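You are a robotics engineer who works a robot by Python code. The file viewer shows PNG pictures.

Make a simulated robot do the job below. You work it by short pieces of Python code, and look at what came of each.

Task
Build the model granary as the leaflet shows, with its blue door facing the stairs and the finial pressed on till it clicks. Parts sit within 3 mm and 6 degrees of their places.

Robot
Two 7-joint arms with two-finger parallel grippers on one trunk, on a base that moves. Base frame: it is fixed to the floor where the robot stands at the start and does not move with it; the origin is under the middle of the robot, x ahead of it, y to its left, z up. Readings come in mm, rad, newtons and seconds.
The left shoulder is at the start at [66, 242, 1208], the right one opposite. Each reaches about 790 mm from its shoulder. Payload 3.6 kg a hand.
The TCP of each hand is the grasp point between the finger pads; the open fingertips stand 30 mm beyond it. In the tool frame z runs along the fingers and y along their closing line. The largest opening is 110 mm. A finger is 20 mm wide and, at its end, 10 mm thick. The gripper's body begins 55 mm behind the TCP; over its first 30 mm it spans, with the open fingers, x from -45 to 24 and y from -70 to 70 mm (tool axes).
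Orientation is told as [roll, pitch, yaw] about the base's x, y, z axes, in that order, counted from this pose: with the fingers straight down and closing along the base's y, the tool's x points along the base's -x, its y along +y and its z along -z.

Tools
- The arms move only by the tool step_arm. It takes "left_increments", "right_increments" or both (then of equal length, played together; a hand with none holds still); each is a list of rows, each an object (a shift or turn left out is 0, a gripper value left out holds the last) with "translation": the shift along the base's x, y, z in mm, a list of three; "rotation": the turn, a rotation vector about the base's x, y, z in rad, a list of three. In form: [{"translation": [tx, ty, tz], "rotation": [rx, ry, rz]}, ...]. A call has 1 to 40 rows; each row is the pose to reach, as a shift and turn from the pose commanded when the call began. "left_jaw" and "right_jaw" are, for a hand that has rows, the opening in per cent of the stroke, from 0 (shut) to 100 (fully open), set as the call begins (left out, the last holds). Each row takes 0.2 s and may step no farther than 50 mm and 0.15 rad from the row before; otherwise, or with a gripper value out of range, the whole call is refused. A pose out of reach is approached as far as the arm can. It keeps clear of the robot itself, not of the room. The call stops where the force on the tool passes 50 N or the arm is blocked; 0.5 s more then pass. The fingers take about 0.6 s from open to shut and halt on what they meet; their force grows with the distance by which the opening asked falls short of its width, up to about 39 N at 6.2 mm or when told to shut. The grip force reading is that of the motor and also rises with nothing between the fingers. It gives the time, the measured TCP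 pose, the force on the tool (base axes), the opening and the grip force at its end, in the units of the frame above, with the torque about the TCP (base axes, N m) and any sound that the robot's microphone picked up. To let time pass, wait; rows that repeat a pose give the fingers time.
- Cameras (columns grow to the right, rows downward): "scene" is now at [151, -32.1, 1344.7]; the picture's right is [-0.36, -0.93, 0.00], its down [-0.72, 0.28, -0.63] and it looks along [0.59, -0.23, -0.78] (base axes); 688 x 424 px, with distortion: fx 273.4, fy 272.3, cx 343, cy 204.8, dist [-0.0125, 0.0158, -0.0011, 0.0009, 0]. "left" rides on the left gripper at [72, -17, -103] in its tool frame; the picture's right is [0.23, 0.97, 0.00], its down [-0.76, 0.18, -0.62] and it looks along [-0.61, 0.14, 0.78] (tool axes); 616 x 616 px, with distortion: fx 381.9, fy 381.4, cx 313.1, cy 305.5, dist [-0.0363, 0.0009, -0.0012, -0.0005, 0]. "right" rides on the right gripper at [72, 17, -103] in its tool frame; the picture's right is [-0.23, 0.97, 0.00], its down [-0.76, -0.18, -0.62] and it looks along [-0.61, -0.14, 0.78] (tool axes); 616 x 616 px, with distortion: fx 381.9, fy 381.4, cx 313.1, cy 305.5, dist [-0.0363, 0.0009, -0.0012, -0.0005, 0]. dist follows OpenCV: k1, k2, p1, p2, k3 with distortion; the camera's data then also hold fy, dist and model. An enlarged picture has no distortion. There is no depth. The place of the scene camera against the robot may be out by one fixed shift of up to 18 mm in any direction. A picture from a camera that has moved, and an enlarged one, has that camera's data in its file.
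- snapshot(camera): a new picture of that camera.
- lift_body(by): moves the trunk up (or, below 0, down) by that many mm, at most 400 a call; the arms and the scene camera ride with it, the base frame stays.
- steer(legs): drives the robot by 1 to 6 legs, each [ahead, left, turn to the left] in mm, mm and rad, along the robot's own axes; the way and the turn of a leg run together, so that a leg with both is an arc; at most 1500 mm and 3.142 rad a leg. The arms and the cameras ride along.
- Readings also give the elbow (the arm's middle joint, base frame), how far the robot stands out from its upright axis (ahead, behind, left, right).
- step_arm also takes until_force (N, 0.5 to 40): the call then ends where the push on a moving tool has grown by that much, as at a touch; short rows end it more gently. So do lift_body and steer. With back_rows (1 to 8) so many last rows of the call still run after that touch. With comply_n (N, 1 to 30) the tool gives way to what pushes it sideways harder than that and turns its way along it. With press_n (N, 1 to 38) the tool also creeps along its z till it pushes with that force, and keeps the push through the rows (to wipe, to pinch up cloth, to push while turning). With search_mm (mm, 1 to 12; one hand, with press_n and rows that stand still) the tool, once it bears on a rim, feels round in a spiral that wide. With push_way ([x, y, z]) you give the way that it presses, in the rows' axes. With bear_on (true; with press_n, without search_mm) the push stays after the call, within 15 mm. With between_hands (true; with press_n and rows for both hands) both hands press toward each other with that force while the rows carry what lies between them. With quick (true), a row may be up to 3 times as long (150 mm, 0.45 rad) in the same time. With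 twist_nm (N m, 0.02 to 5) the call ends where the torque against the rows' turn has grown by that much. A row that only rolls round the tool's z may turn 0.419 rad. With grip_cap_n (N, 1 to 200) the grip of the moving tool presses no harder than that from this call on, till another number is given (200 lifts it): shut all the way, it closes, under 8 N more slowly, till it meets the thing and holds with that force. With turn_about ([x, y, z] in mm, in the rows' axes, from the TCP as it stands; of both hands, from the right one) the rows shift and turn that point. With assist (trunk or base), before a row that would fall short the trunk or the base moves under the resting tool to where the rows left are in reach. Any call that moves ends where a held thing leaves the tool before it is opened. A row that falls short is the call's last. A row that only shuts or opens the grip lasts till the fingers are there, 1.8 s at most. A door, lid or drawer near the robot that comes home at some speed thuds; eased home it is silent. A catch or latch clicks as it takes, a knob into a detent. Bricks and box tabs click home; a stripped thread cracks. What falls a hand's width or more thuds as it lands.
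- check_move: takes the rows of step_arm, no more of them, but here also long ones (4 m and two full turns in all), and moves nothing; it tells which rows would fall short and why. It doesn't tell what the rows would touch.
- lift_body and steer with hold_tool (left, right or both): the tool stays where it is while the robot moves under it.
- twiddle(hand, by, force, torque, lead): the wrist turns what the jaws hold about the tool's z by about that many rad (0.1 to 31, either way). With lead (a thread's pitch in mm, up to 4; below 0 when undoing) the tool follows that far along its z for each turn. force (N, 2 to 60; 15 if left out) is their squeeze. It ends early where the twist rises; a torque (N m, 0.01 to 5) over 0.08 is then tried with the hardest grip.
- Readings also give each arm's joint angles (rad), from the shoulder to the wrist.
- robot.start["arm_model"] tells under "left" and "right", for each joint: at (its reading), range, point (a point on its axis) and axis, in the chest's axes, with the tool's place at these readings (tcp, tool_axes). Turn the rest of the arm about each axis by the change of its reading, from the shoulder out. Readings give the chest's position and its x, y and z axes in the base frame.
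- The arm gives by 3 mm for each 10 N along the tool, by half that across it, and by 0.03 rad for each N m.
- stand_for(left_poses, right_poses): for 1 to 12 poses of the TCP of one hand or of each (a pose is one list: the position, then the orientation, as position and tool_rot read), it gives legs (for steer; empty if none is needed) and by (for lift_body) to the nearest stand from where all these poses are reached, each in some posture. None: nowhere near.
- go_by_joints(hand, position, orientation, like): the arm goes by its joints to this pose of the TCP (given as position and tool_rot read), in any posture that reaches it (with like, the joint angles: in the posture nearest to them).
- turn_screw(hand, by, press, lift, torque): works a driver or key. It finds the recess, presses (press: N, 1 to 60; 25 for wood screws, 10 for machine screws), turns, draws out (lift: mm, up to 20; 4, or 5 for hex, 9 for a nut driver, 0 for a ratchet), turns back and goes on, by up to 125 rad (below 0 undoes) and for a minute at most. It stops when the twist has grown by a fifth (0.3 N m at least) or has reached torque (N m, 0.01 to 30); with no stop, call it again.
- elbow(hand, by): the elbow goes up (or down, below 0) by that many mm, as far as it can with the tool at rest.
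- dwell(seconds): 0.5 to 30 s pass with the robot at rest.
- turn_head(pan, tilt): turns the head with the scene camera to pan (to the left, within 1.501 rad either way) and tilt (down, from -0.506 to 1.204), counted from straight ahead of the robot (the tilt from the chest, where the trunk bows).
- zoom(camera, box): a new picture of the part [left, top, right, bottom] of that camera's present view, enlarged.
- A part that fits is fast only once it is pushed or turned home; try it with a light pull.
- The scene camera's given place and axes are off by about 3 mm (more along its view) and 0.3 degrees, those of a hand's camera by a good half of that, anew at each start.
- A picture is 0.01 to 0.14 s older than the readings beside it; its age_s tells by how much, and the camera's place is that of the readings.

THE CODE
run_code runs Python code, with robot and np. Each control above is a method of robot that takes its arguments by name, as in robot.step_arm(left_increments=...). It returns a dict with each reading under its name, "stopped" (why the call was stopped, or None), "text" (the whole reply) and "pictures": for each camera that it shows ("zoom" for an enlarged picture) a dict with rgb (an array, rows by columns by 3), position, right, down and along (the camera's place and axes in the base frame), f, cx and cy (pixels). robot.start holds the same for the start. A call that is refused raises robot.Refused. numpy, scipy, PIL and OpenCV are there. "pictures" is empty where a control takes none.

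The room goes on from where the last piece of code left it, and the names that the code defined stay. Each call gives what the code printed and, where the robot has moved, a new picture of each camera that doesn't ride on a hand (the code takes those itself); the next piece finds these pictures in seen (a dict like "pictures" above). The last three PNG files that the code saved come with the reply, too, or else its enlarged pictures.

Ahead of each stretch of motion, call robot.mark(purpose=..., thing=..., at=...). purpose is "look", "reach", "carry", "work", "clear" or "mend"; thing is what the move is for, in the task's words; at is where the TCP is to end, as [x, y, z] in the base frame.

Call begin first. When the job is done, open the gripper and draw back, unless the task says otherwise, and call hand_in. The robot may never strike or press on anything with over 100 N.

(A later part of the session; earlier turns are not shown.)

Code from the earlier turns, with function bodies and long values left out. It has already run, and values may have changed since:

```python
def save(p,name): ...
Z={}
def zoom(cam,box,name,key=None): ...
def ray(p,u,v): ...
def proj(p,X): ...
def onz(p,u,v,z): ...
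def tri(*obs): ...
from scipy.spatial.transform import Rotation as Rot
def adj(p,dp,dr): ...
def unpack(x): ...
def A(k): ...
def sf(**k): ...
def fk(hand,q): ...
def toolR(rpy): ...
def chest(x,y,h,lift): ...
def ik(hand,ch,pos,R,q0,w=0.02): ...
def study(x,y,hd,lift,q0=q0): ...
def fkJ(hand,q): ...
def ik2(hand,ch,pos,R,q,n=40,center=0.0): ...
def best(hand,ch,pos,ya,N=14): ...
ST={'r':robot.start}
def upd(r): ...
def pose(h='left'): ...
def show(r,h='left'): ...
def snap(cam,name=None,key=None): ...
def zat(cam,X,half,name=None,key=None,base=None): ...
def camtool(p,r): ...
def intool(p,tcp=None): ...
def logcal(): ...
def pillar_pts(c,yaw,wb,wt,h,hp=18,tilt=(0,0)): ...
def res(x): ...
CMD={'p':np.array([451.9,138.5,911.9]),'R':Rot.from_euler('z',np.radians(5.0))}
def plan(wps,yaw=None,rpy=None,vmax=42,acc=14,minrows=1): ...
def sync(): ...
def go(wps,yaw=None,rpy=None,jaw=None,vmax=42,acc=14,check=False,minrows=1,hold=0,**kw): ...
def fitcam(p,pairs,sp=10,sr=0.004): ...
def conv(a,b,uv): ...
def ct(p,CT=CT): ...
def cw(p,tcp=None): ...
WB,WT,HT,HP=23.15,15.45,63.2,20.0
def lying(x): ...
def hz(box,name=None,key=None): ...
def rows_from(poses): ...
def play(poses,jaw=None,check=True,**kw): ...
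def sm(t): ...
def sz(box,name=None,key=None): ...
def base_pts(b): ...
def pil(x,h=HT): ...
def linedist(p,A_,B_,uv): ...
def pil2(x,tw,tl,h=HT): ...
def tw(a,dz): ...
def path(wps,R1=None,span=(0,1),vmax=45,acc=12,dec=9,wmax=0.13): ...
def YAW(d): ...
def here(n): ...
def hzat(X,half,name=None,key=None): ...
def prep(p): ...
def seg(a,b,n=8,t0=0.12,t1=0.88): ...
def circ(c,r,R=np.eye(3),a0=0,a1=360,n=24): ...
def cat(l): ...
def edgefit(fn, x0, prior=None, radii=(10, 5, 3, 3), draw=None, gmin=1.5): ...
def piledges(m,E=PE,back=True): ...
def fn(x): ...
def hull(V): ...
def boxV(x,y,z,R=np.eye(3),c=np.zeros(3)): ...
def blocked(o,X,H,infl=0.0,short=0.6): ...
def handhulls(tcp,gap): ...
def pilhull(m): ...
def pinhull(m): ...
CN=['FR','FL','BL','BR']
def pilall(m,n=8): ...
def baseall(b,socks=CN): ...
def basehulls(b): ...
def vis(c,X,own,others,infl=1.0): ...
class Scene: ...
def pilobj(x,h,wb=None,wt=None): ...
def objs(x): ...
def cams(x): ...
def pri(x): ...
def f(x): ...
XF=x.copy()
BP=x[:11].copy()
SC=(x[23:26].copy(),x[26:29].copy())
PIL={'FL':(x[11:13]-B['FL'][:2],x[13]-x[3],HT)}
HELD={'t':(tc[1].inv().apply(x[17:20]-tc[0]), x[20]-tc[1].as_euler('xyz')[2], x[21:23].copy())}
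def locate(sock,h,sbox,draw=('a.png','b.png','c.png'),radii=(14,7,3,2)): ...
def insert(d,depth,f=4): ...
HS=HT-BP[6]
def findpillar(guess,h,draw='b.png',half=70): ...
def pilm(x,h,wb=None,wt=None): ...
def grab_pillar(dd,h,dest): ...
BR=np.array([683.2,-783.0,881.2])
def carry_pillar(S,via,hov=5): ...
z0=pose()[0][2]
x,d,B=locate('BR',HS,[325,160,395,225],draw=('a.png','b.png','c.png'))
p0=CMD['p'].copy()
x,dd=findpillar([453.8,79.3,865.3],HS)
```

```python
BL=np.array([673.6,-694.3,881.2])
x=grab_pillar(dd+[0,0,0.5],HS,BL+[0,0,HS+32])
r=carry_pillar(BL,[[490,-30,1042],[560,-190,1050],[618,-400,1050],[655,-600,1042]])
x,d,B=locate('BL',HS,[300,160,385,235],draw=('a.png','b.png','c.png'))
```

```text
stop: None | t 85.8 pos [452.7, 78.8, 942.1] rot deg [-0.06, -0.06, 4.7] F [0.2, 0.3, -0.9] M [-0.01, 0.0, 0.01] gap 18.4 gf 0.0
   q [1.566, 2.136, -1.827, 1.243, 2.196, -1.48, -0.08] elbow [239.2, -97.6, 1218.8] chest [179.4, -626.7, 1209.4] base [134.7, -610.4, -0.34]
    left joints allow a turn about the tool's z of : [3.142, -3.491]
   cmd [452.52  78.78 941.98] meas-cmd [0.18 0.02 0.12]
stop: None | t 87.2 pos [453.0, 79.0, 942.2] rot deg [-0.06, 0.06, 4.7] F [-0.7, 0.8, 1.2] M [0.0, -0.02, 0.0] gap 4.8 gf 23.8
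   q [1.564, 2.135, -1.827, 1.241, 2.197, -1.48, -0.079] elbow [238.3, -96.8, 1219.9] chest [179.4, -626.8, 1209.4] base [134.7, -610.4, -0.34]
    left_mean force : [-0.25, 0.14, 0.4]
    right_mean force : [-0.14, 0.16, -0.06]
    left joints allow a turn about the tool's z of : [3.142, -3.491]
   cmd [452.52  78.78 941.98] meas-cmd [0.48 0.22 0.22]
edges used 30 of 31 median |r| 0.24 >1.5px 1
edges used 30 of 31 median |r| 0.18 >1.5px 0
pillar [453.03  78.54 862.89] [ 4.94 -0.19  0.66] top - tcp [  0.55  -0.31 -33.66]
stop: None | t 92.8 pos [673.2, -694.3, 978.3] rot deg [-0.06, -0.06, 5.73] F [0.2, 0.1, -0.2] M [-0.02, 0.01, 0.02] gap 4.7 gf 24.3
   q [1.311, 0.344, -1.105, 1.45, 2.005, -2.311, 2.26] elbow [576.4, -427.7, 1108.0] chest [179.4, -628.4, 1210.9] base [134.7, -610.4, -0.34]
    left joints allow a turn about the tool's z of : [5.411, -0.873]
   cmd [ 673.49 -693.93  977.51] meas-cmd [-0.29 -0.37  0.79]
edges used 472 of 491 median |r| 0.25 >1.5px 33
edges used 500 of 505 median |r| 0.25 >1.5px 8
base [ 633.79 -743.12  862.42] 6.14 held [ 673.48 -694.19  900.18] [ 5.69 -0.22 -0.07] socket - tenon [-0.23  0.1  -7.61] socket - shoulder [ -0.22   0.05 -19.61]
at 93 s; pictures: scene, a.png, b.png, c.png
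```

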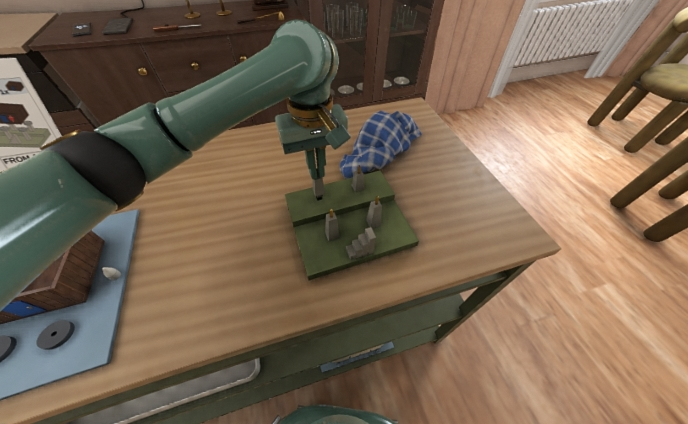

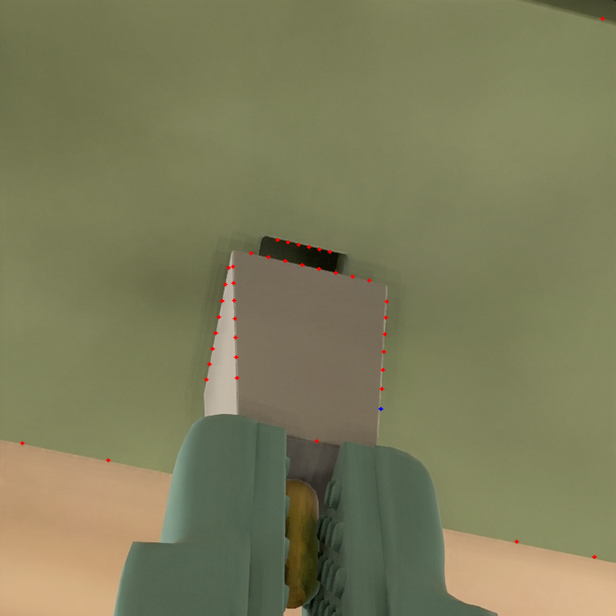

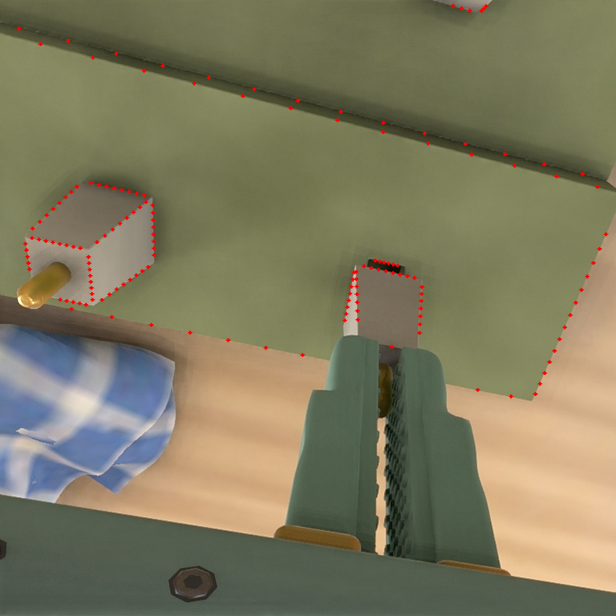

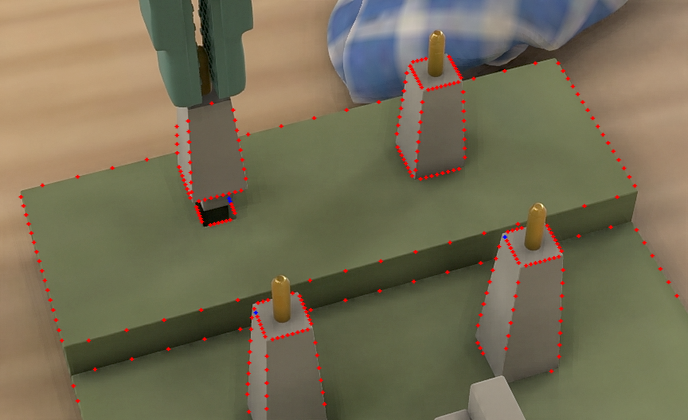

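```python
z0=pose()[0][2]
r=insert([-0.2,0.1],19.6); print('sank',z0-pose()[0][2])
x,d,B=locate('BL',HS,[300,160,385,235],draw=('a.png','b.png','c.png'))
```

```text
stop: stopped in row 8 (left hand): the force on the tool changed by as much as was asked; the commanded pose now lies on the row's line, as far along as the tool got | t 95.0 pos [673.1, -695.3, 960.9] rot deg [0.06, -0.06, 5.73] F [-0.5, 1.0, 2.2] M [0.08, 0.01, 0.01] gap 4.7 gf 24.0
   q [1.271, 0.335, -1.101, 1.435, 1.941, -2.274, 2.218] elbow [570.8, -429.7, 1093.3] chest [179.2, -628.1, 1210.9] base [134.7, -610.4, -0.34]
    left joints allow a turn about the tool's z of : [5.411, -0.873]
    stopped in row 8 (left hand) : the force on the tool changed by as much as was asked; the commanded pose now lies on the row's line, as far along as the tool got
   cmd [ 673.1 -695.3  960.9] meas-cmd [0. 0. 0.]
sank 17.399999999999977
edges used 457 of 463 median |r| 0.27 >1.5px 43
edges used 450 of 459 median |r| 0.23 >1.5px 13
base [ 633.91 -743.6   863.99] 6.14 held [ 673.12 -695.07  883.58] [ 5.77  0.21 -0.27] socket - tenon [ 0.2   0.4  10.57] socket - shoulder [ 0.25  0.44 -1.43]
at 95 s; pictures: scene, a.png, b.png, c.png
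```

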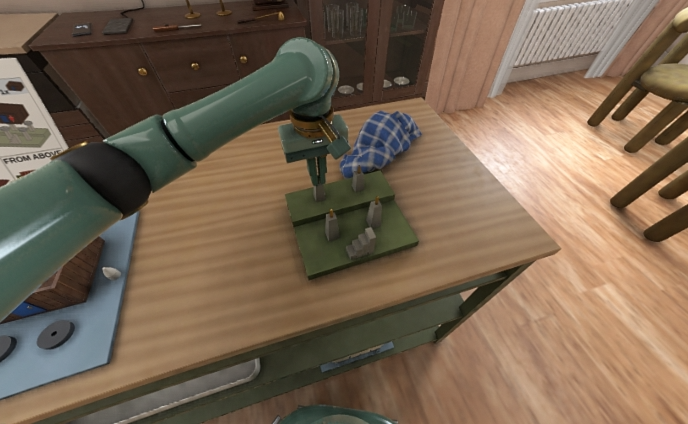

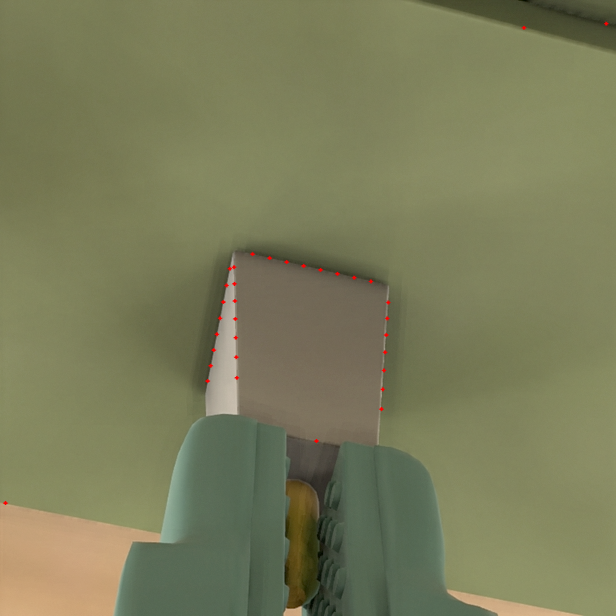

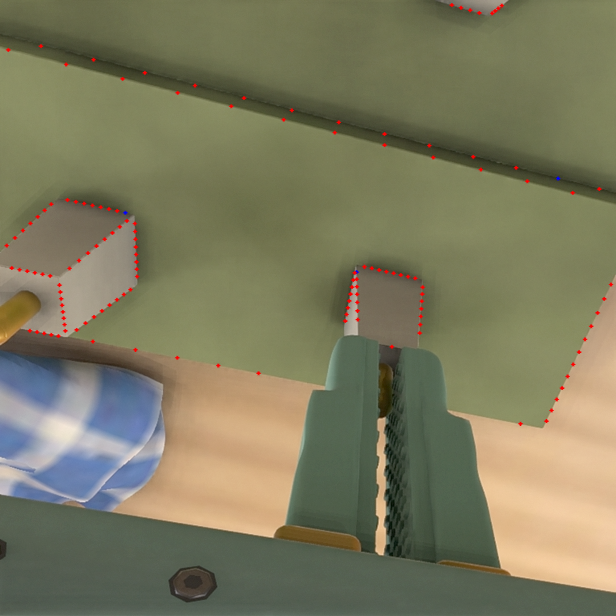

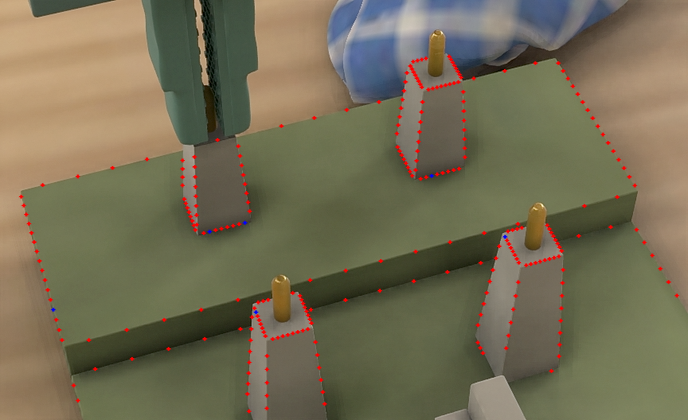

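```python
PIL['BL']=(x[4:6]-B['BL'][:2],x[7]-x[3],HS)
p0=CMD['p'].copy()
robot.mark(purpose='clear',thing='short pillar',at=(p0+[0,0,35]).tolist())
r=play(here(2)+path([p0+[0,0,35]],vmax=25,acc=8,dec=14),jaw=18,check=False)
robot.mark(purpose='reach',thing='disc',at=[503,-231,881])
r=play(path([[660,-640,1008],[610,-420,1010],[540,-280,990],[508,-237,950],[503,-231,918]],YAW(5),acc=14),jaw=58)
hzat([503,-231,858],100,'a.png','L30')
snap('left','b.png','L30f'); Z['L30f']['tcp']=pose()
sz([290,160,410,260],'c.png','S30');
```

```text
stop: None | t 96.7 pos [673.4, -695.2, 995.9] rot deg [0.06, -0.06, 5.84] F [0.3, 0.0, 0.2] M [-0.02, -0.01, 0.0] gap 18.7 gf 0.1
   q [1.365, 0.351, -1.133, 1.449, 2.061, -2.316, 2.279] elbow [577.8, -427.3, 1121.5] chest [179.4, -628.3, 1210.9] base [134.7, -610.4, -0.34]
    left joints allow a turn about the tool's z of : [5.585, -0.873]
   cmd [ 673.1 -695.3  995.9] meas-cmd [0.3 0.1 0. ]
stop: None | t 100.3 pos [503.3, -230.0, 916.4] rot deg [-0.17, 0.06, 4.76] F [-0.9, -0.5, 0.5] M [0.0, 0.01, 0.02] gap 58.0 gf 0.0
   q [0.904, 2.004, -1.435, 2.283, 1.696, -1.068, 1.072] elbow [312.8, -106.1, 1283.2] chest [179.3, -628.1, 1210.5] base [134.7, -610.4, -0.34]
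    left joints allow a turn about the tool's z of : [4.014, -1.92]
   cmd [ 503. -231.  918.] meas-cmd [ 0.3  1.  -1.6]
at 100 s; pictures: scene, a.png, b.png, c.png
```

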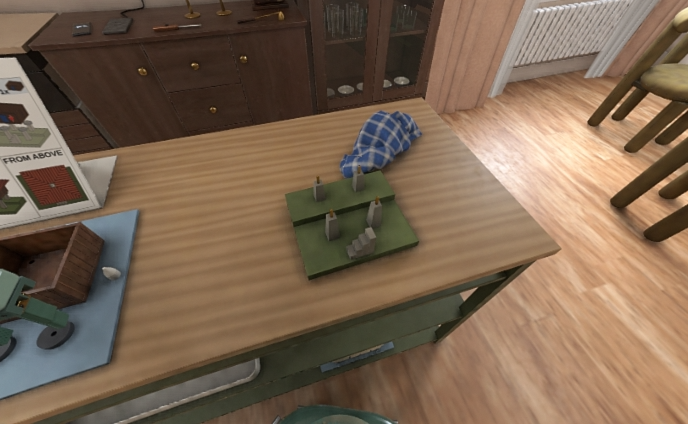

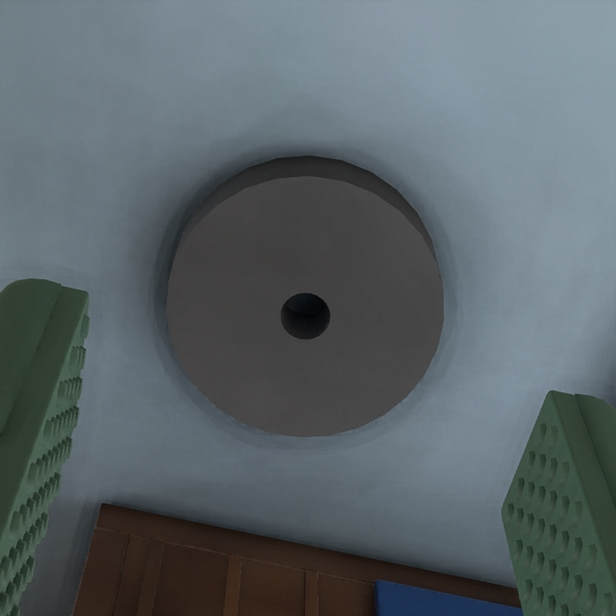

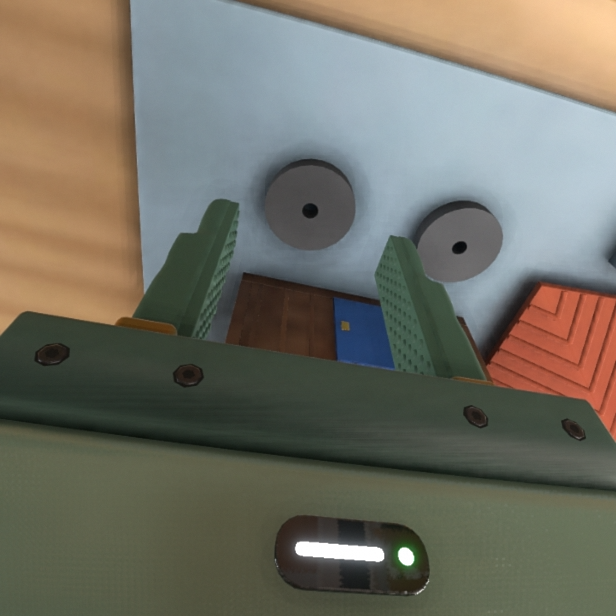

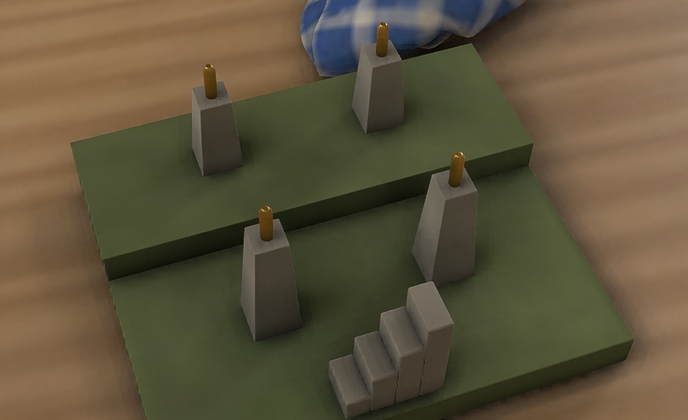

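```python
DR,DH,DT=20.75,3.65,9.5
def discobj(x,r=None,rh=None,t=None):
    r=r or DR; rh=rh or DH; t=t or DT
    R=Rot.from_rotvec([x[3],x[4],0]).as_matrix(); c=np.array(x[:3])   # c = middle of the top face
    top=circ(c,r,R,n=48); bot=circ(c-R[:,2]*t,r,R,n=48); hole=circ(c,rh,R,n=16)
    return (*cat([top,bot,hole]),lambda:[hull(np.vstack([top[0],bot[0]]))])
tc=Z['L30']['tcp']; p=Z['L30']; c=cw(p); hh=handhulls(tc,58)
g=onz(c,305,316,859.5); x0=np.r_[g,0,0,DR,DH,DT]
pri=lambda x:(x-x0)/[3,3,1,.003,.003,.15,.3,1]
sc=Scene(lambda x:[discobj(x[:5],*x[5:])],lambda x:[(p,c,hh,[0])],x0)
x=edgefit(sc,x0,pri,radii=(8,4,2),draw=['a.png']); print(x[:3],np.degrees(x[3:5]),x[5:], 'top - tcp',x[:3]-tc[0]); XD=x.copy()
ps=Z['S30']
def objs(x):
    b=np.r_[x[:4],BP[4:]]; B=base_pts(b)
    return [(*baseall(b,[]),lambda:basehulls(b))]+[pilobj(np.r_[B[n]+np.r_[x[10+4*i:12+4*i],0],b[3]+x[12+4*i],0,0],x[13+4*i]) for i,n in enumerate(CN)]
x0=np.r_[634,-743.4,863,np.radians(6.1),SC[0],SC[1],np.concatenate([np.r_[PIL[n][0],PIL[n][1],PIL[n][2]] for n in CN])]
pri=lambda x:(x-x0)/np.r_[.5,.5,.5,.002,3,3,3,.004,.004,.004,[1,1,.05,1]*4]
sc=Scene(objs,lambda x:[(ps,adj(ps,x[4:7],x[7:10]),[],[0,1,2,3,4])],x0)
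x=edgefit(sc,x0,pri,radii=(8,4,2),draw=['b.png'])
for i,n in enumerate(CN): print(n,x[10+4*i:12+4*i],round(np.degrees(x[12+4*i]),2),round(x[13+4*i],2),PIL[n])
```

```text
edges used 85 of 85 median |r| 0.22 >1.5px 1
[ 502.95 -231.04  859.13] [-0.03  0.03] [20.6   3.65  8.92] top - tcp [ -0.35  -1.04 -57.27]
edges used 357 of 364 median |r| 0.21 >1.5px 3
FR [ 0.22 -0.79] -0.24 63.65 (array([ 0.36, -0.52]), np.float64(-0.0024558672329938885), np.float64(63.800717014422005))
FL [-0.83 -0.32] 0.38 63.66 (array([-0.96,  0.09]), np.float64(0.003555691734598118), np.float64(63.800717014422005))
BL [-0.38 -0.69] -0.0 45.77 (array([-0.25, -0.44]), np.float64(-0.006350965510407175), np.float64(45.64939348790513))
BR [-0.31  0.16] -0.01 45.66 (array([-0.1,  0.4]), np.float64(0.0019406675131200535), np.float64(45.64939348790513))
at 100 s; pictures: a.png, b.png
```

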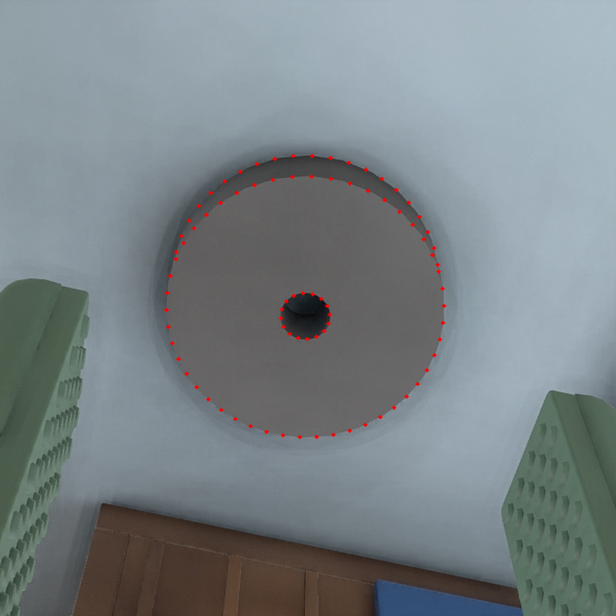

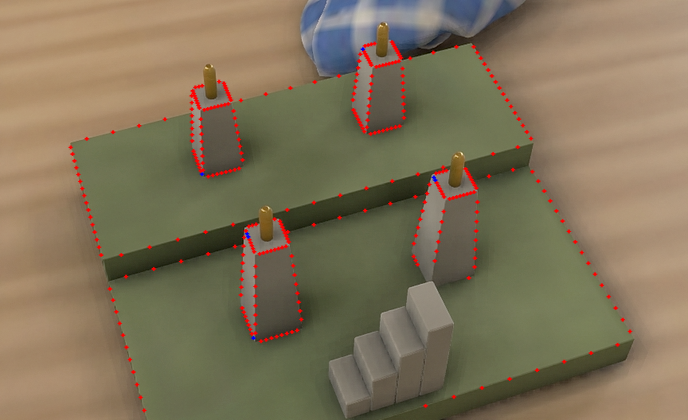

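```python
for i,n in enumerate(CN): PIL[n]=((PIL[n][0]+x[10+4*i:12+4*i])/2,x[12+4*i],PIL[n][2])
DR,DH,DT=20.6,3.65,8.9
def finddisc(guess,draw='a.png',half=100,sz_=1.0,radii=(22,12,6),tilt=0.003):
    tc=pose(); p=hzat(guess,half); c=cw(p,tc); hh=handhulls(tc,ST['r']['left_finger_gap'])
    x0=np.r_[guess,0,0]; pri=lambda x:(x-x0)/[3,3,sz_,tilt,tilt]
    sc=Scene(lambda x:[discobj(x)],lambda x:[(p,c,hh,[0])],x0)
    x=edgefit(sc,x0,pri,radii=radii); sc.setvis(x); x=edgefit(sc,x,pri,radii=(3,2),draw=[draw])
    print('disc',x[:3],np.degrees(x[3:]),'top - tcp',x[:3]-tc[0]); return x,x[:3]-tc[0]
def grab_disc(dd):
    r=play(path([CMD['p']+[dd[0],dd[1],dd[2]-DT+31.2]],vmax=12,acc=8,dec=4),check=False,until_force=4)
    r=play(here(3),jaw=0,check=False,grip_cap_n=18)
    x,d=finddisc(pose()[0]+[0,0,DT-31.2],radii=(14,7,4),tilt=0.01)
    tc=pose(); HELD['d']=(tc[1].inv().apply(x[:3]-tc[0]),x[3:5].copy()); return x
x=grab_disc(XD[:3]-Z['L30']['tcp'][0])
```

```text
stop: None | t 102.1 pos [502.0, -230.1, 881.7] rot deg [-0.17, 0.06, 4.76] F [0.2, -0.8, 0.5] M [0.03, 0.01, 0.02] gap 58.0 gf 0.0
   q [0.873, 1.927, -1.508, 2.234, 1.571, -0.981, 1.103] elbow [331.2, -101.1, 1269.3] chest [179.4, -628.0, 1210.5] base [134.7, -610.4, -0.34]
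    left joints allow a turn about the tool's z of : [4.014, -1.92]
   cmd [ 502.65 -232.04  883.03] meas-cmd [-0.65  1.94 -1.33]
stop: None | t 103.8 pos [503.8, -230.4, 880.8] rot deg [-0.17, 0.11, 4.76] F [-0.3, -0.7, 1.4] M [0.02, 0.04, 0.03] gap 39.3 gf 15.2
   q [0.873, 1.925, -1.504, 2.234, 1.573, -0.984, 1.108] elbow [331.2, -101.1, 1269.3] chest [179.3, -628.1, 1210.5] base [134.7, -610.4, -0.34]
    left_mean force : [-0.19, -0.09, 0.47]
    right_mean force : [0.0, 0.29, 0.02]
    left joints allow a turn about the tool's z of : [4.014, -1.92]
   cmd [ 502.65 -232.04  883.03] meas-cmd [ 1.15  1.64 -2.23]
edges used 69 of 70 median |r| 0.23 >1.5px 2
edges used 65 of 67 median |r| 0.25 >1.5px 0
disc [ 504.46 -230.8   857.46] [-0.16  0.14] top - tcp [  0.66  -0.4  -23.34]
at 104 s; pictures: scene, a.png
```

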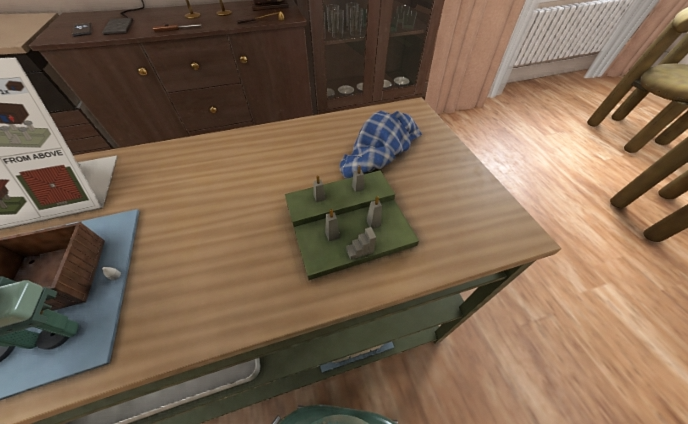

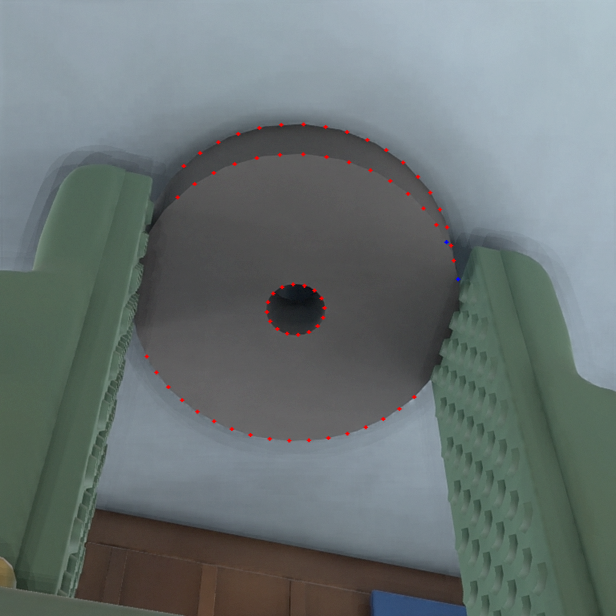

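```python
B=base_pts(np.r_[634,-743.4,863,np.radians(6.1),BP[4:]])
def pintop(n,B=B): return B[n]+np.r_[PIL[n][0],PIL[n][2]]
robot.mark(purpose='carry',thing='disc',at=(pintop('BR')+[0,0,DT+23.3]).tolist())
r=play(path([CMD['p']+[0,0,20]],vmax=10,acc=5,dec=6),check=False)
tc=pose(); x,d=finddisc(tc[0]+tc[1].apply(HELD['d'][0]),radii=(14,7,4),tilt=0.03)
```

```text
stop: None | t 104.8 pos [503.8, -231.7, 902.7] rot deg [-0.17, 0.11, 4.76] F [-0.4, -0.2, 0.6] M [0.02, 0.0, -0.01] gap 39.3 gf 15.2
   q [0.918, 1.967, -1.489, 2.264, 1.641, -1.047, 1.093] elbow [322.1, -104.3, 1277.3] chest [179.5, -627.0, 1212.3] base [134.7, -610.4, -0.34]
    left joints allow a turn about the tool's z of : [4.014, -1.92]
   cmd [ 502.65 -232.04  903.03] meas-cmd [ 1.15  0.34 -0.33]
edges used 66 of 68 median |r| 0.26 >1.5px 2
edges used 65 of 68 median |r| 0.23 >1.5px 0
disc [ 504.49 -232.08  879.28] [-0.16  0.12] top - tcp [  0.69  -0.38 -23.42]
at 105 s; pictures: scene, a.png
```

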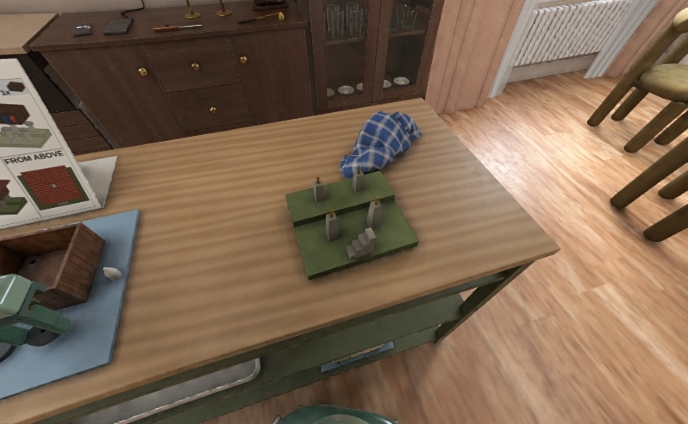

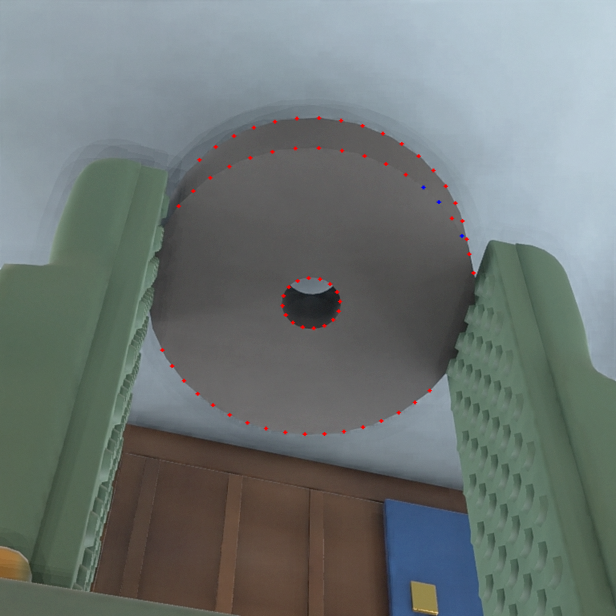

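```python
DISC={}
def locdisc(n,sbox,draw=('a.png','b.png','c.png'),radii=(14,7,3,2)):
    tc=pose(); hh=handhulls(tc,ST['r']['left_finger_gap'])
    pa=hz([215,90,425,300]); pb=hz([150,0,560,380] if n[1]=='R' else [60,0,470,380]); ps=sz(sbox)
    ca,cb=cw(pa,tc),cw(pb,tc)
    def objs(x):
        b=np.r_[x[:4],BP[4:]]; B=base_pts(b)
        return [(*baseall(b,[]),lambda:basehulls(b)),discobj(x[4:9])]+[pilobj(np.r_[B[k]+np.r_[o,0],b[3]+dy,0,0],hh_) for k,(o,dy,hh_) in PIL.items()]+[discobj(np.r_[pintop(k,B)+np.r_[o,DT],0,0]) for k,o in DISC.items()]
    idx=list(range(2+len(PIL)+len(DISC)))
    def cams(x): return [(pa,adj(ca,np.zeros(3),x[15:18]),hh,idx),(pb,adj(cb,np.zeros(3),x[15:18]),hh,idx),(ps,adj(ps,x[9:12],x[12:15]),hh,idx)]
    t=HELD['d']; x0=np.r_[634,-743.4,863,np.radians(6.1),tc[0]+tc[1].apply(t[0]),t[1],SC[0],SC[1],XF[29:32]]
    pri=lambda x:(x-x0)/np.r_[3,3,2,.01,2,2,1.5,.02,.02,2,2,2,.003,.003,.003,.002,.002,.002]
    sc=Scene(objs,cams,x0); x=edgefit(sc,x0,pri,radii=radii[:2]); sc.setvis(x); x=edgefit(sc,x,pri,radii=radii[2:],draw=draw)
    B=base_pts(np.r_[x[:4],BP[4:]]); d=pintop(n,B)-(x[4:7]-[0,0,DT])
    print('base',x[:3],round(np.degrees(x[3]),2),'disc',x[4:7],np.degrees(x[7:9]),'pillar top - disc bottom',d,'scene',x[9:12],np.degrees(x[12:]))
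    return x,d,B
def carry_disc(n,via,hov=4):
    R1=YAW(6); tgt=pintop(n)+[0,0,HP+hov+DT]-R1.apply(HELD['d'][0])
    return play(path(via+[tgt+[-2,8,24],tgt],R1,span=(0.1,0.8),acc=10,dec=7))
r=carry_disc('BR',[[505,-236,950],[530,-280,995],[600,-420,1012],[665,-680,1016]])
x,d,B_=locdisc('BR',[325,150,400,220])
```

```text
stop: None | t 109.3 pos [683.9, -779.4, 982.9] rot deg [0.23, 0.0, 5.67] F [-0.6, 0.2, -0.7] M [0.01, 0.01, 0.01] gap 39.6 gf 14.8
   q [1.356, 0.021, -1.023, 1.033, 1.824, -2.297, 2.126] elbow [555.3, -521.3, 1118.1] chest [180.2, -628.3, 1210.5] base [134.7, -610.4, -0.34]
    left joints allow a turn about the tool's z of : [5.061, -0.873]
   cmd [ 682.04 -782.31  983.04] meas-cmd [ 1.86  2.91 -0.14]
edges used 652 of 693 median |r| 0.31 >1.5px 64
edges used 670 of 702 median |r| 0.25 >1.5px 14
base [ 635.18 -743.06  864.54] 6.08 disc [ 685.27 -779.22  959.72] [ 0.27 -0.3 ] pillar top - disc bottom [ -1.36  -3.09 -22.48] scene [  3.21  -0.39 -16.55] [-0.15 -0.22 -0.23  0.15 -0.28  0.04]
at 109 s; pictures: scene, a.png, b.png, c.png
```

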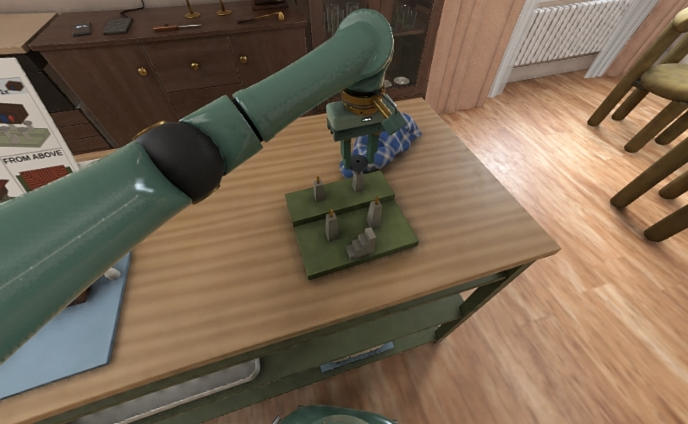

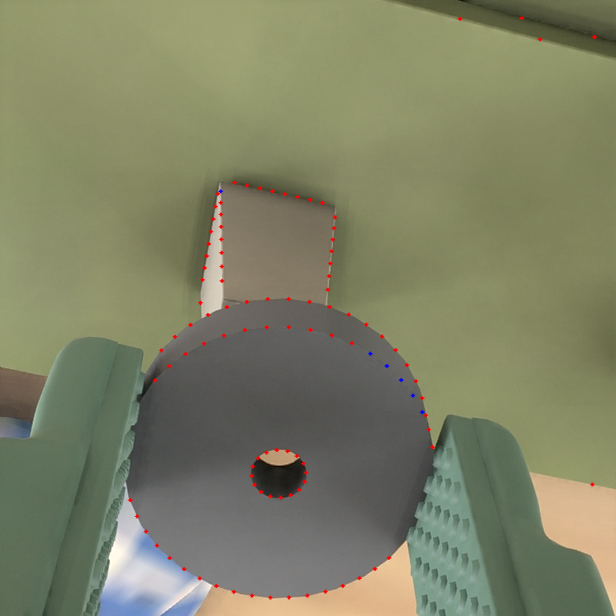

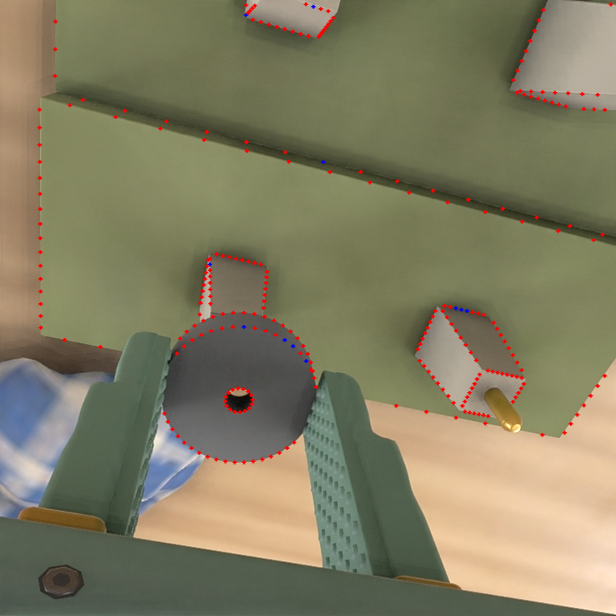

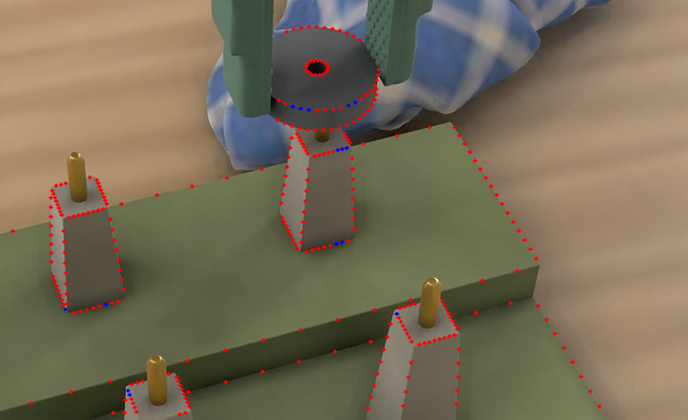

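```python
p0=CMD['p'].copy()
r=play([(p0+[d[0]*.6,d[1]*.6,0],CMD['R']),(p0+[d[0],d[1],-0.7],CMD['R'])],check=False)
x,d,B_=locdisc('BR',[325,150,400,220],draw=None)
```

```text
stop: None | t 110.0 pos [681.5, -783.4, 981.6] rot deg [0.11, 0.11, 5.67] F [0.1, 0.2, -0.7] M [-0.01, -0.01, -0.06] gap 39.6 gf 15.0
   q [1.358, 0.009, -1.025, 1.023, 1.817, -2.29, 2.124] elbow [554.4, -529.0, 1115.0] chest [180.2, -628.3, 1210.5] base [134.7, -610.4, -0.34]
    left joints allow a turn about the tool's z of : [5.061, -0.873]
   cmd [ 680.68 -785.4   982.34] meas-cmd [ 0.82  2.   -0.74]
edges used 671 of 705 median |r| 0.29 >1.5px 77
edges used 681 of 710 median |r| 0.25 >1.5px 14
base [ 634.53 -743.07  864.34] 6.03 disc [ 682.87 -782.87  958.47] [ 0.27 -0.24] pillar top - disc bottom [  0.36   0.52 -21.43] scene [  2.62  -0.16 -16.76] [-0.16 -0.22 -0.29  0.29 -0.3   0.08]
at 110 s; pictures: scene, 264_zoom.png, 265_zoom.png, 266_zoom.png
```

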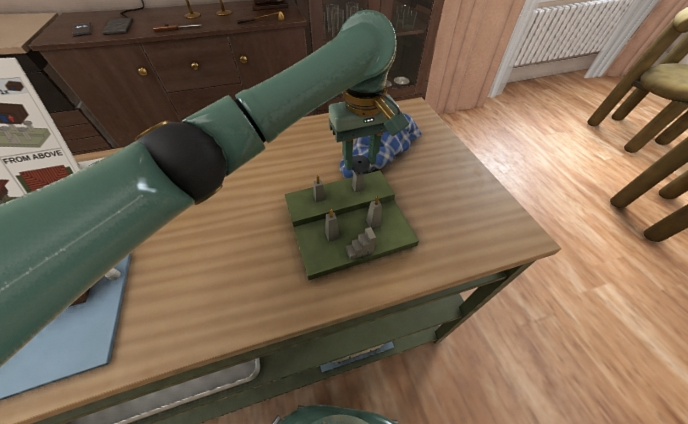

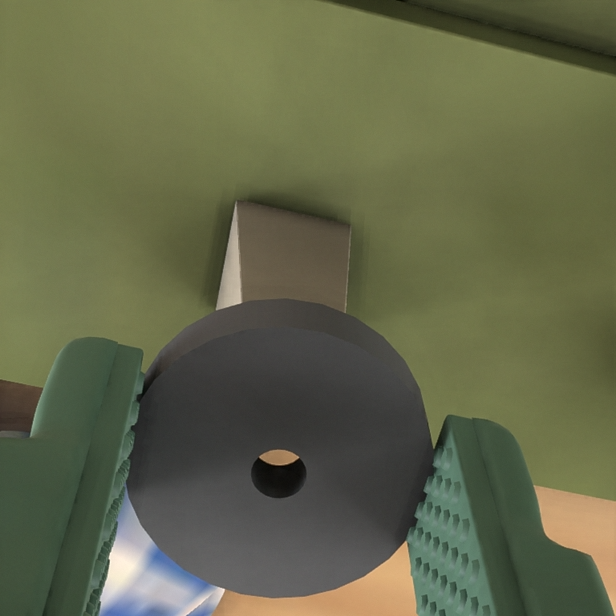

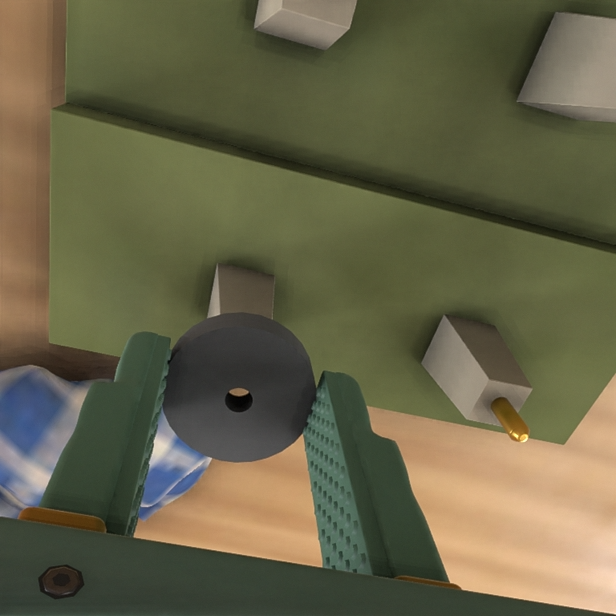

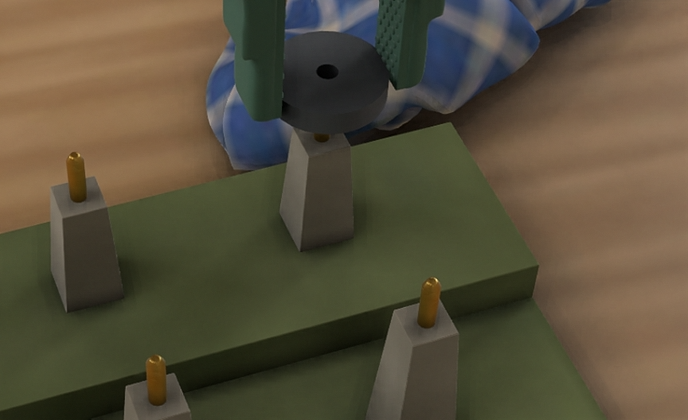

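```python
z0=pose()[0][2]
r=insert([0.3,0.4],21.4,f=3); print('sank',z0-pose()[0][2])
x,d,B_=locdisc('BR',[325,150,400,220],draw=('a.png','b.png','c.png'))
```

```text
stop: stopped in row 9 (left hand): the force on the tool changed by as much as was asked; the commanded pose now lies on the row's line, as far along as the tool got | t 112.3 pos [681.4, -784.2, 960.5] rot deg [0.23, 0.11, 5.67] F [0.6, 0.1, -0.8] M [0.01, -0.04, -0.01] gap 39.6 gf 15.3
   q [1.321, 0.003, -1.03, 1.007, 1.751, -2.232, 2.073] elbow [550.3, -529.3, 1107.0] chest [180.1, -628.3, 1210.5] base [134.7, -610.4, -0.34]
    left joints allow a turn about the tool's z of : [5.061, -0.873]
    stopped in row 9 (left hand) : the force on the tool changed by as much as was asked; the commanded pose now lies on the row's line, as far along as the tool got
   cmd [ 681.4 -784.2  960.5] meas-cmd [0. 0. 0.]
sank 21.100000000000023
edges used 597 of 612 median |r| 0.29 >1.5px 59
edges used 583 of 606 median |r| 0.24 >1.5px 16
base [ 634.77 -743.93  864.05] 6.01 disc [ 682.76 -784.12  937.44] [ 0.15 -0.19] pillar top - disc bottom [ 0.7   0.89 -0.69] scene [  3.07  -0.95 -17.2 ] [-0.18 -0.21 -0.26  0.1  -0.32  0.05]
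at 112 s; pictures: scene, a.png, b.png, c.png
```

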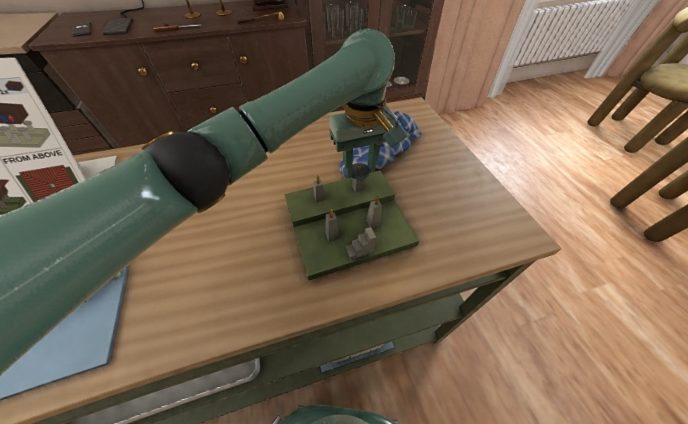

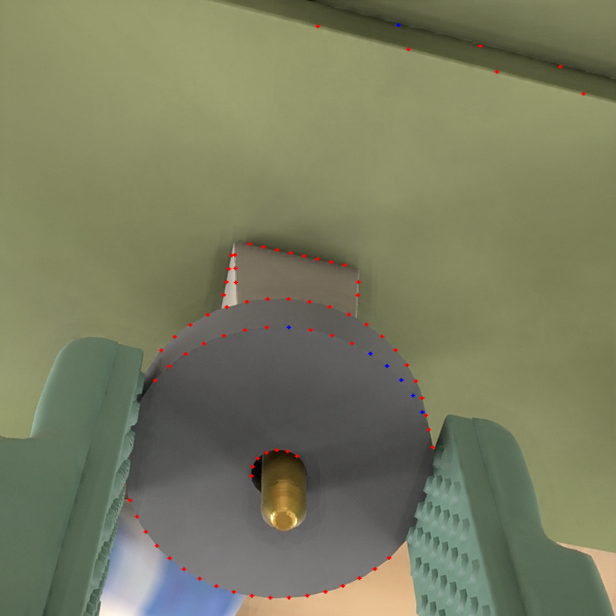

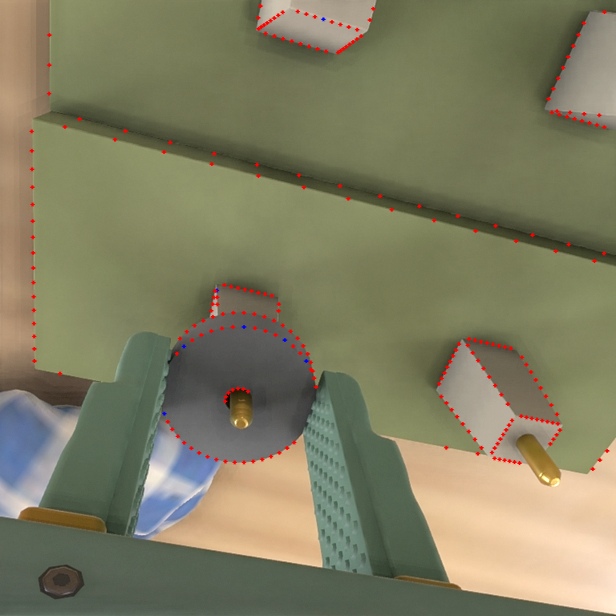

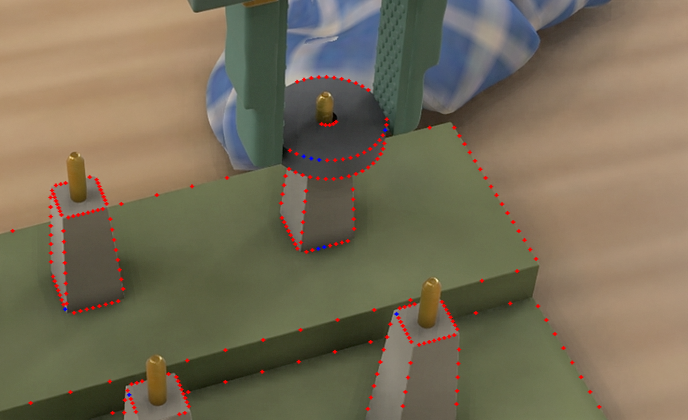

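```python
DISC['BR']=-d[:2]
def release(thing,jaw,up=32):
    p0=CMD['p'].copy(); robot.mark(purpose='clear',thing=thing,at=(p0+[0,0,up]).tolist())
    return play(here(2)+path([p0+[0,0,up]],vmax=25,acc=8,dec=14),jaw=jaw,check=False)
r=release('disc',57)
robot.mark(purpose='reach',thing='disc',at=[498.7,-155.6,881])
r=play(path([[672,-740,1010],[650,-620,1015],[600,-400,1012],[530,-215,990],[502,-162,950],[498.5,-156,918]],YAW(5),acc=14))
x,dd=finddisc([498.7,-155.6,858.6])
```

```text
stop: None | t 114.0 pos [681.2, -782.6, 991.8] rot deg [0.11, 0.11, 5.67] F [0.5, -0.4, -0.5] M [0.0, -0.03, -0.01] gap 56.5 gf 0.0
   q [1.379, 0.014, -1.033, 1.035, 1.859, -2.314, 2.154] elbow [553.8, -527.3, 1122.7] chest [180.2, -628.3, 1210.5] base [134.7, -610.4, -0.34]
    left joints allow a turn about the tool's z of : [5.236, -0.873]
   cmd [ 681.4 -784.2  992.5] meas-cmd [-0.2  1.6 -0.7]
stop: None | t 118.2 pos [497.4, -154.4, 916.6] rot deg [-0.17, -0.06, 5.21] F [-0.3, 0.4, 0.4] M [-0.01, 0.0, 0.0] gap 56.5 gf 0.0
   q [0.956, 2.1, -1.55, 2.1, 1.847, -0.986, 0.698] elbow [283.7, -107.0, 1301.4] chest [179.8, -628.0, 1211.0] base [134.7, -610.4, -0.34]
    left joints allow a turn about the tool's z of : [3.84, -3.316]
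   cmd [ 498.5 -156.   918. ] meas-cmd [-1.1  1.6 -1.4]
edges used 85 of 85 median |r| 0.17 >1.5px 4
edges used 84 of 85 median |r| 0.22 >1.5px 0
disc [ 498.61 -156.19  858.21] [-0.01  0.03] top - tcp [  1.21  -1.79 -58.39]
at 118 s; pictures: scene, a.png
```

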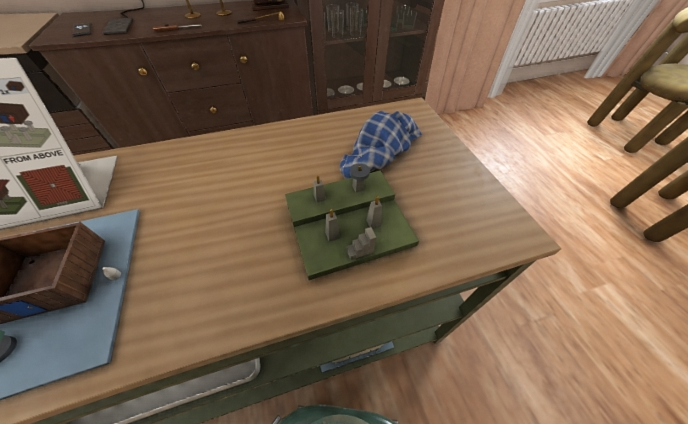

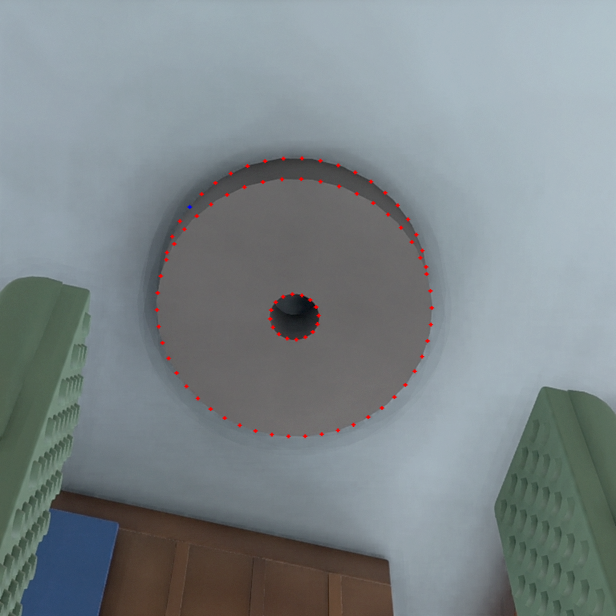

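```python
CMD['p']=CMD['p']+[-0.4,1.1,-0.7]; NB=[3]
def play(poses,jaw=None,check=True,**kw):
    rows=rows_from(poses)
    if check:
        t=robot.check_move(left_increments=rows)['text']
        if 'every row is in reach' not in t: print('NOT MOVED:',t); raise SystemExit
    if jaw is not None: kw['left_jaw']=jaw/1.1
    r=upd(robot.step_arm(left_increments=rows,**kw)); show(r)
    CMD['p'],CMD['R']=np.array(poses[-1][0],float),poses[-1][1]
    if r['stopped']: sync(); NB[0]=1
    e=pose()[0]-CMD['p']; print('   cmd',CMD['p'],'meas-cmd',e)
    if not r['stopped'] and np.linalg.norm(r['left_contact_force'])<2.5:
        NB[0]=min(NB[0]+1,5); CMD['p']=CMD['p']+e/NB[0]
    return r
x=grab_disc(dd)
if not 38<ST['r']['left_finger_gap']<42: raise SystemExit
robot.mark(purpose='carry',thing='disc',at=(pintop('FR')+[0,0,DT+23.3]).tolist())
p0=CMD['p'].copy()
r=carry_disc('FR',[p0+[0,0,25],[503,-168,960],[530,-240,1000],[590,-400,1014],[600,-690,1018]])
x,d,B_=locdisc('FR',[325,160,405,240])
```

```text
stop: None | t 120.2 pos [500.4, -155.8, 882.0] rot deg [-0.17, -0.06, 5.21] F [-1.3, -0.1, 0.1] M [0.03, 0.01, 0.02] gap 56.5 gf 0.1
   q [0.935, 2.012, -1.62, 2.058, 1.738, -0.89, 0.735] elbow [307.4, -105.0, 1283.1] chest [179.9, -627.9, 1211.0] base [134.7, -610.4, -0.34]
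    left joints allow a turn about the tool's z of : [3.665, -2.269]
   cmd [ 499.31 -156.69  881.21] meas-cmd [1.09 0.89 0.79]
stop: None | t 121.8 pos [500.4, -156.0, 881.7] rot deg [-0.11, 0.06, 5.1] F [-0.1, 0.3, 1.0] M [-0.01, 0.03, 0.02] gap 41.1 gf 15.3
   q [0.963, 2.014, -1.634, 2.059, 1.738, -0.909, 0.74] elbow [303.2, -101.4, 1277.3] chest [180.0, -628.1, 1210.0] base [134.7, -610.4, -0.34]
    left_mean force : [-0.36, 0.03, 0.5]
    right_mean force : [-0.11, 0.02, -0.03]
    left joints allow a turn about the tool's z of : [3.665, -2.269]
   cmd [ 499.59 -156.47  881.4 ] meas-cmd [0.81 0.47 0.3 ]
edges used 73 of 74 median |r| 0.22 >1.5px 1
edges used 72 of 73 median |r| 0.24 >1.5px 0
disc [ 500.48 -156.41  858.46] [-0.34  0.21] top - tcp [  0.08  -0.41 -23.24]
stop: None | t 126.8 pos [594.4, -794.3, 981.7] rot deg [-0.23, -0.17, 6.13] F [0.0, 0.3, -0.3] M [0.01, 0.01, -0.01] gap 41.1 gf 15.3
   q [1.358, 0.075, -1.208, 1.386, 1.991, -2.286, 2.482] elbow [557.2, -513.3, 1112.7] chest [180.1, -628.4, 1210.7] base [134.7, -610.4, -0.34]
    left joints allow a turn about the tool's z of : [5.76, -1.396]
   cmd [ 594.69 -792.64  982.94] meas-cmd [-0.29 -1.66 -1.24]
edges used 655 of 676 median |r| 0.33 >1.5px 57
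edges used 673 of 691 median |r| 0.25 >1.5px 8
base [ 633.   -743.18  863.43] 6.01 disc [ 594.87 -793.76  958.32] [ 0.09 -0.44] pillar top - disc bottom [ -1.16   1.04 -22.19] scene [  1.2   -0.89 -17.07] [-0.09 -0.18 -0.23  0.41 -0.11  0.01]
at 127 s; pictures: scene, a.png, b.png, c.png
```

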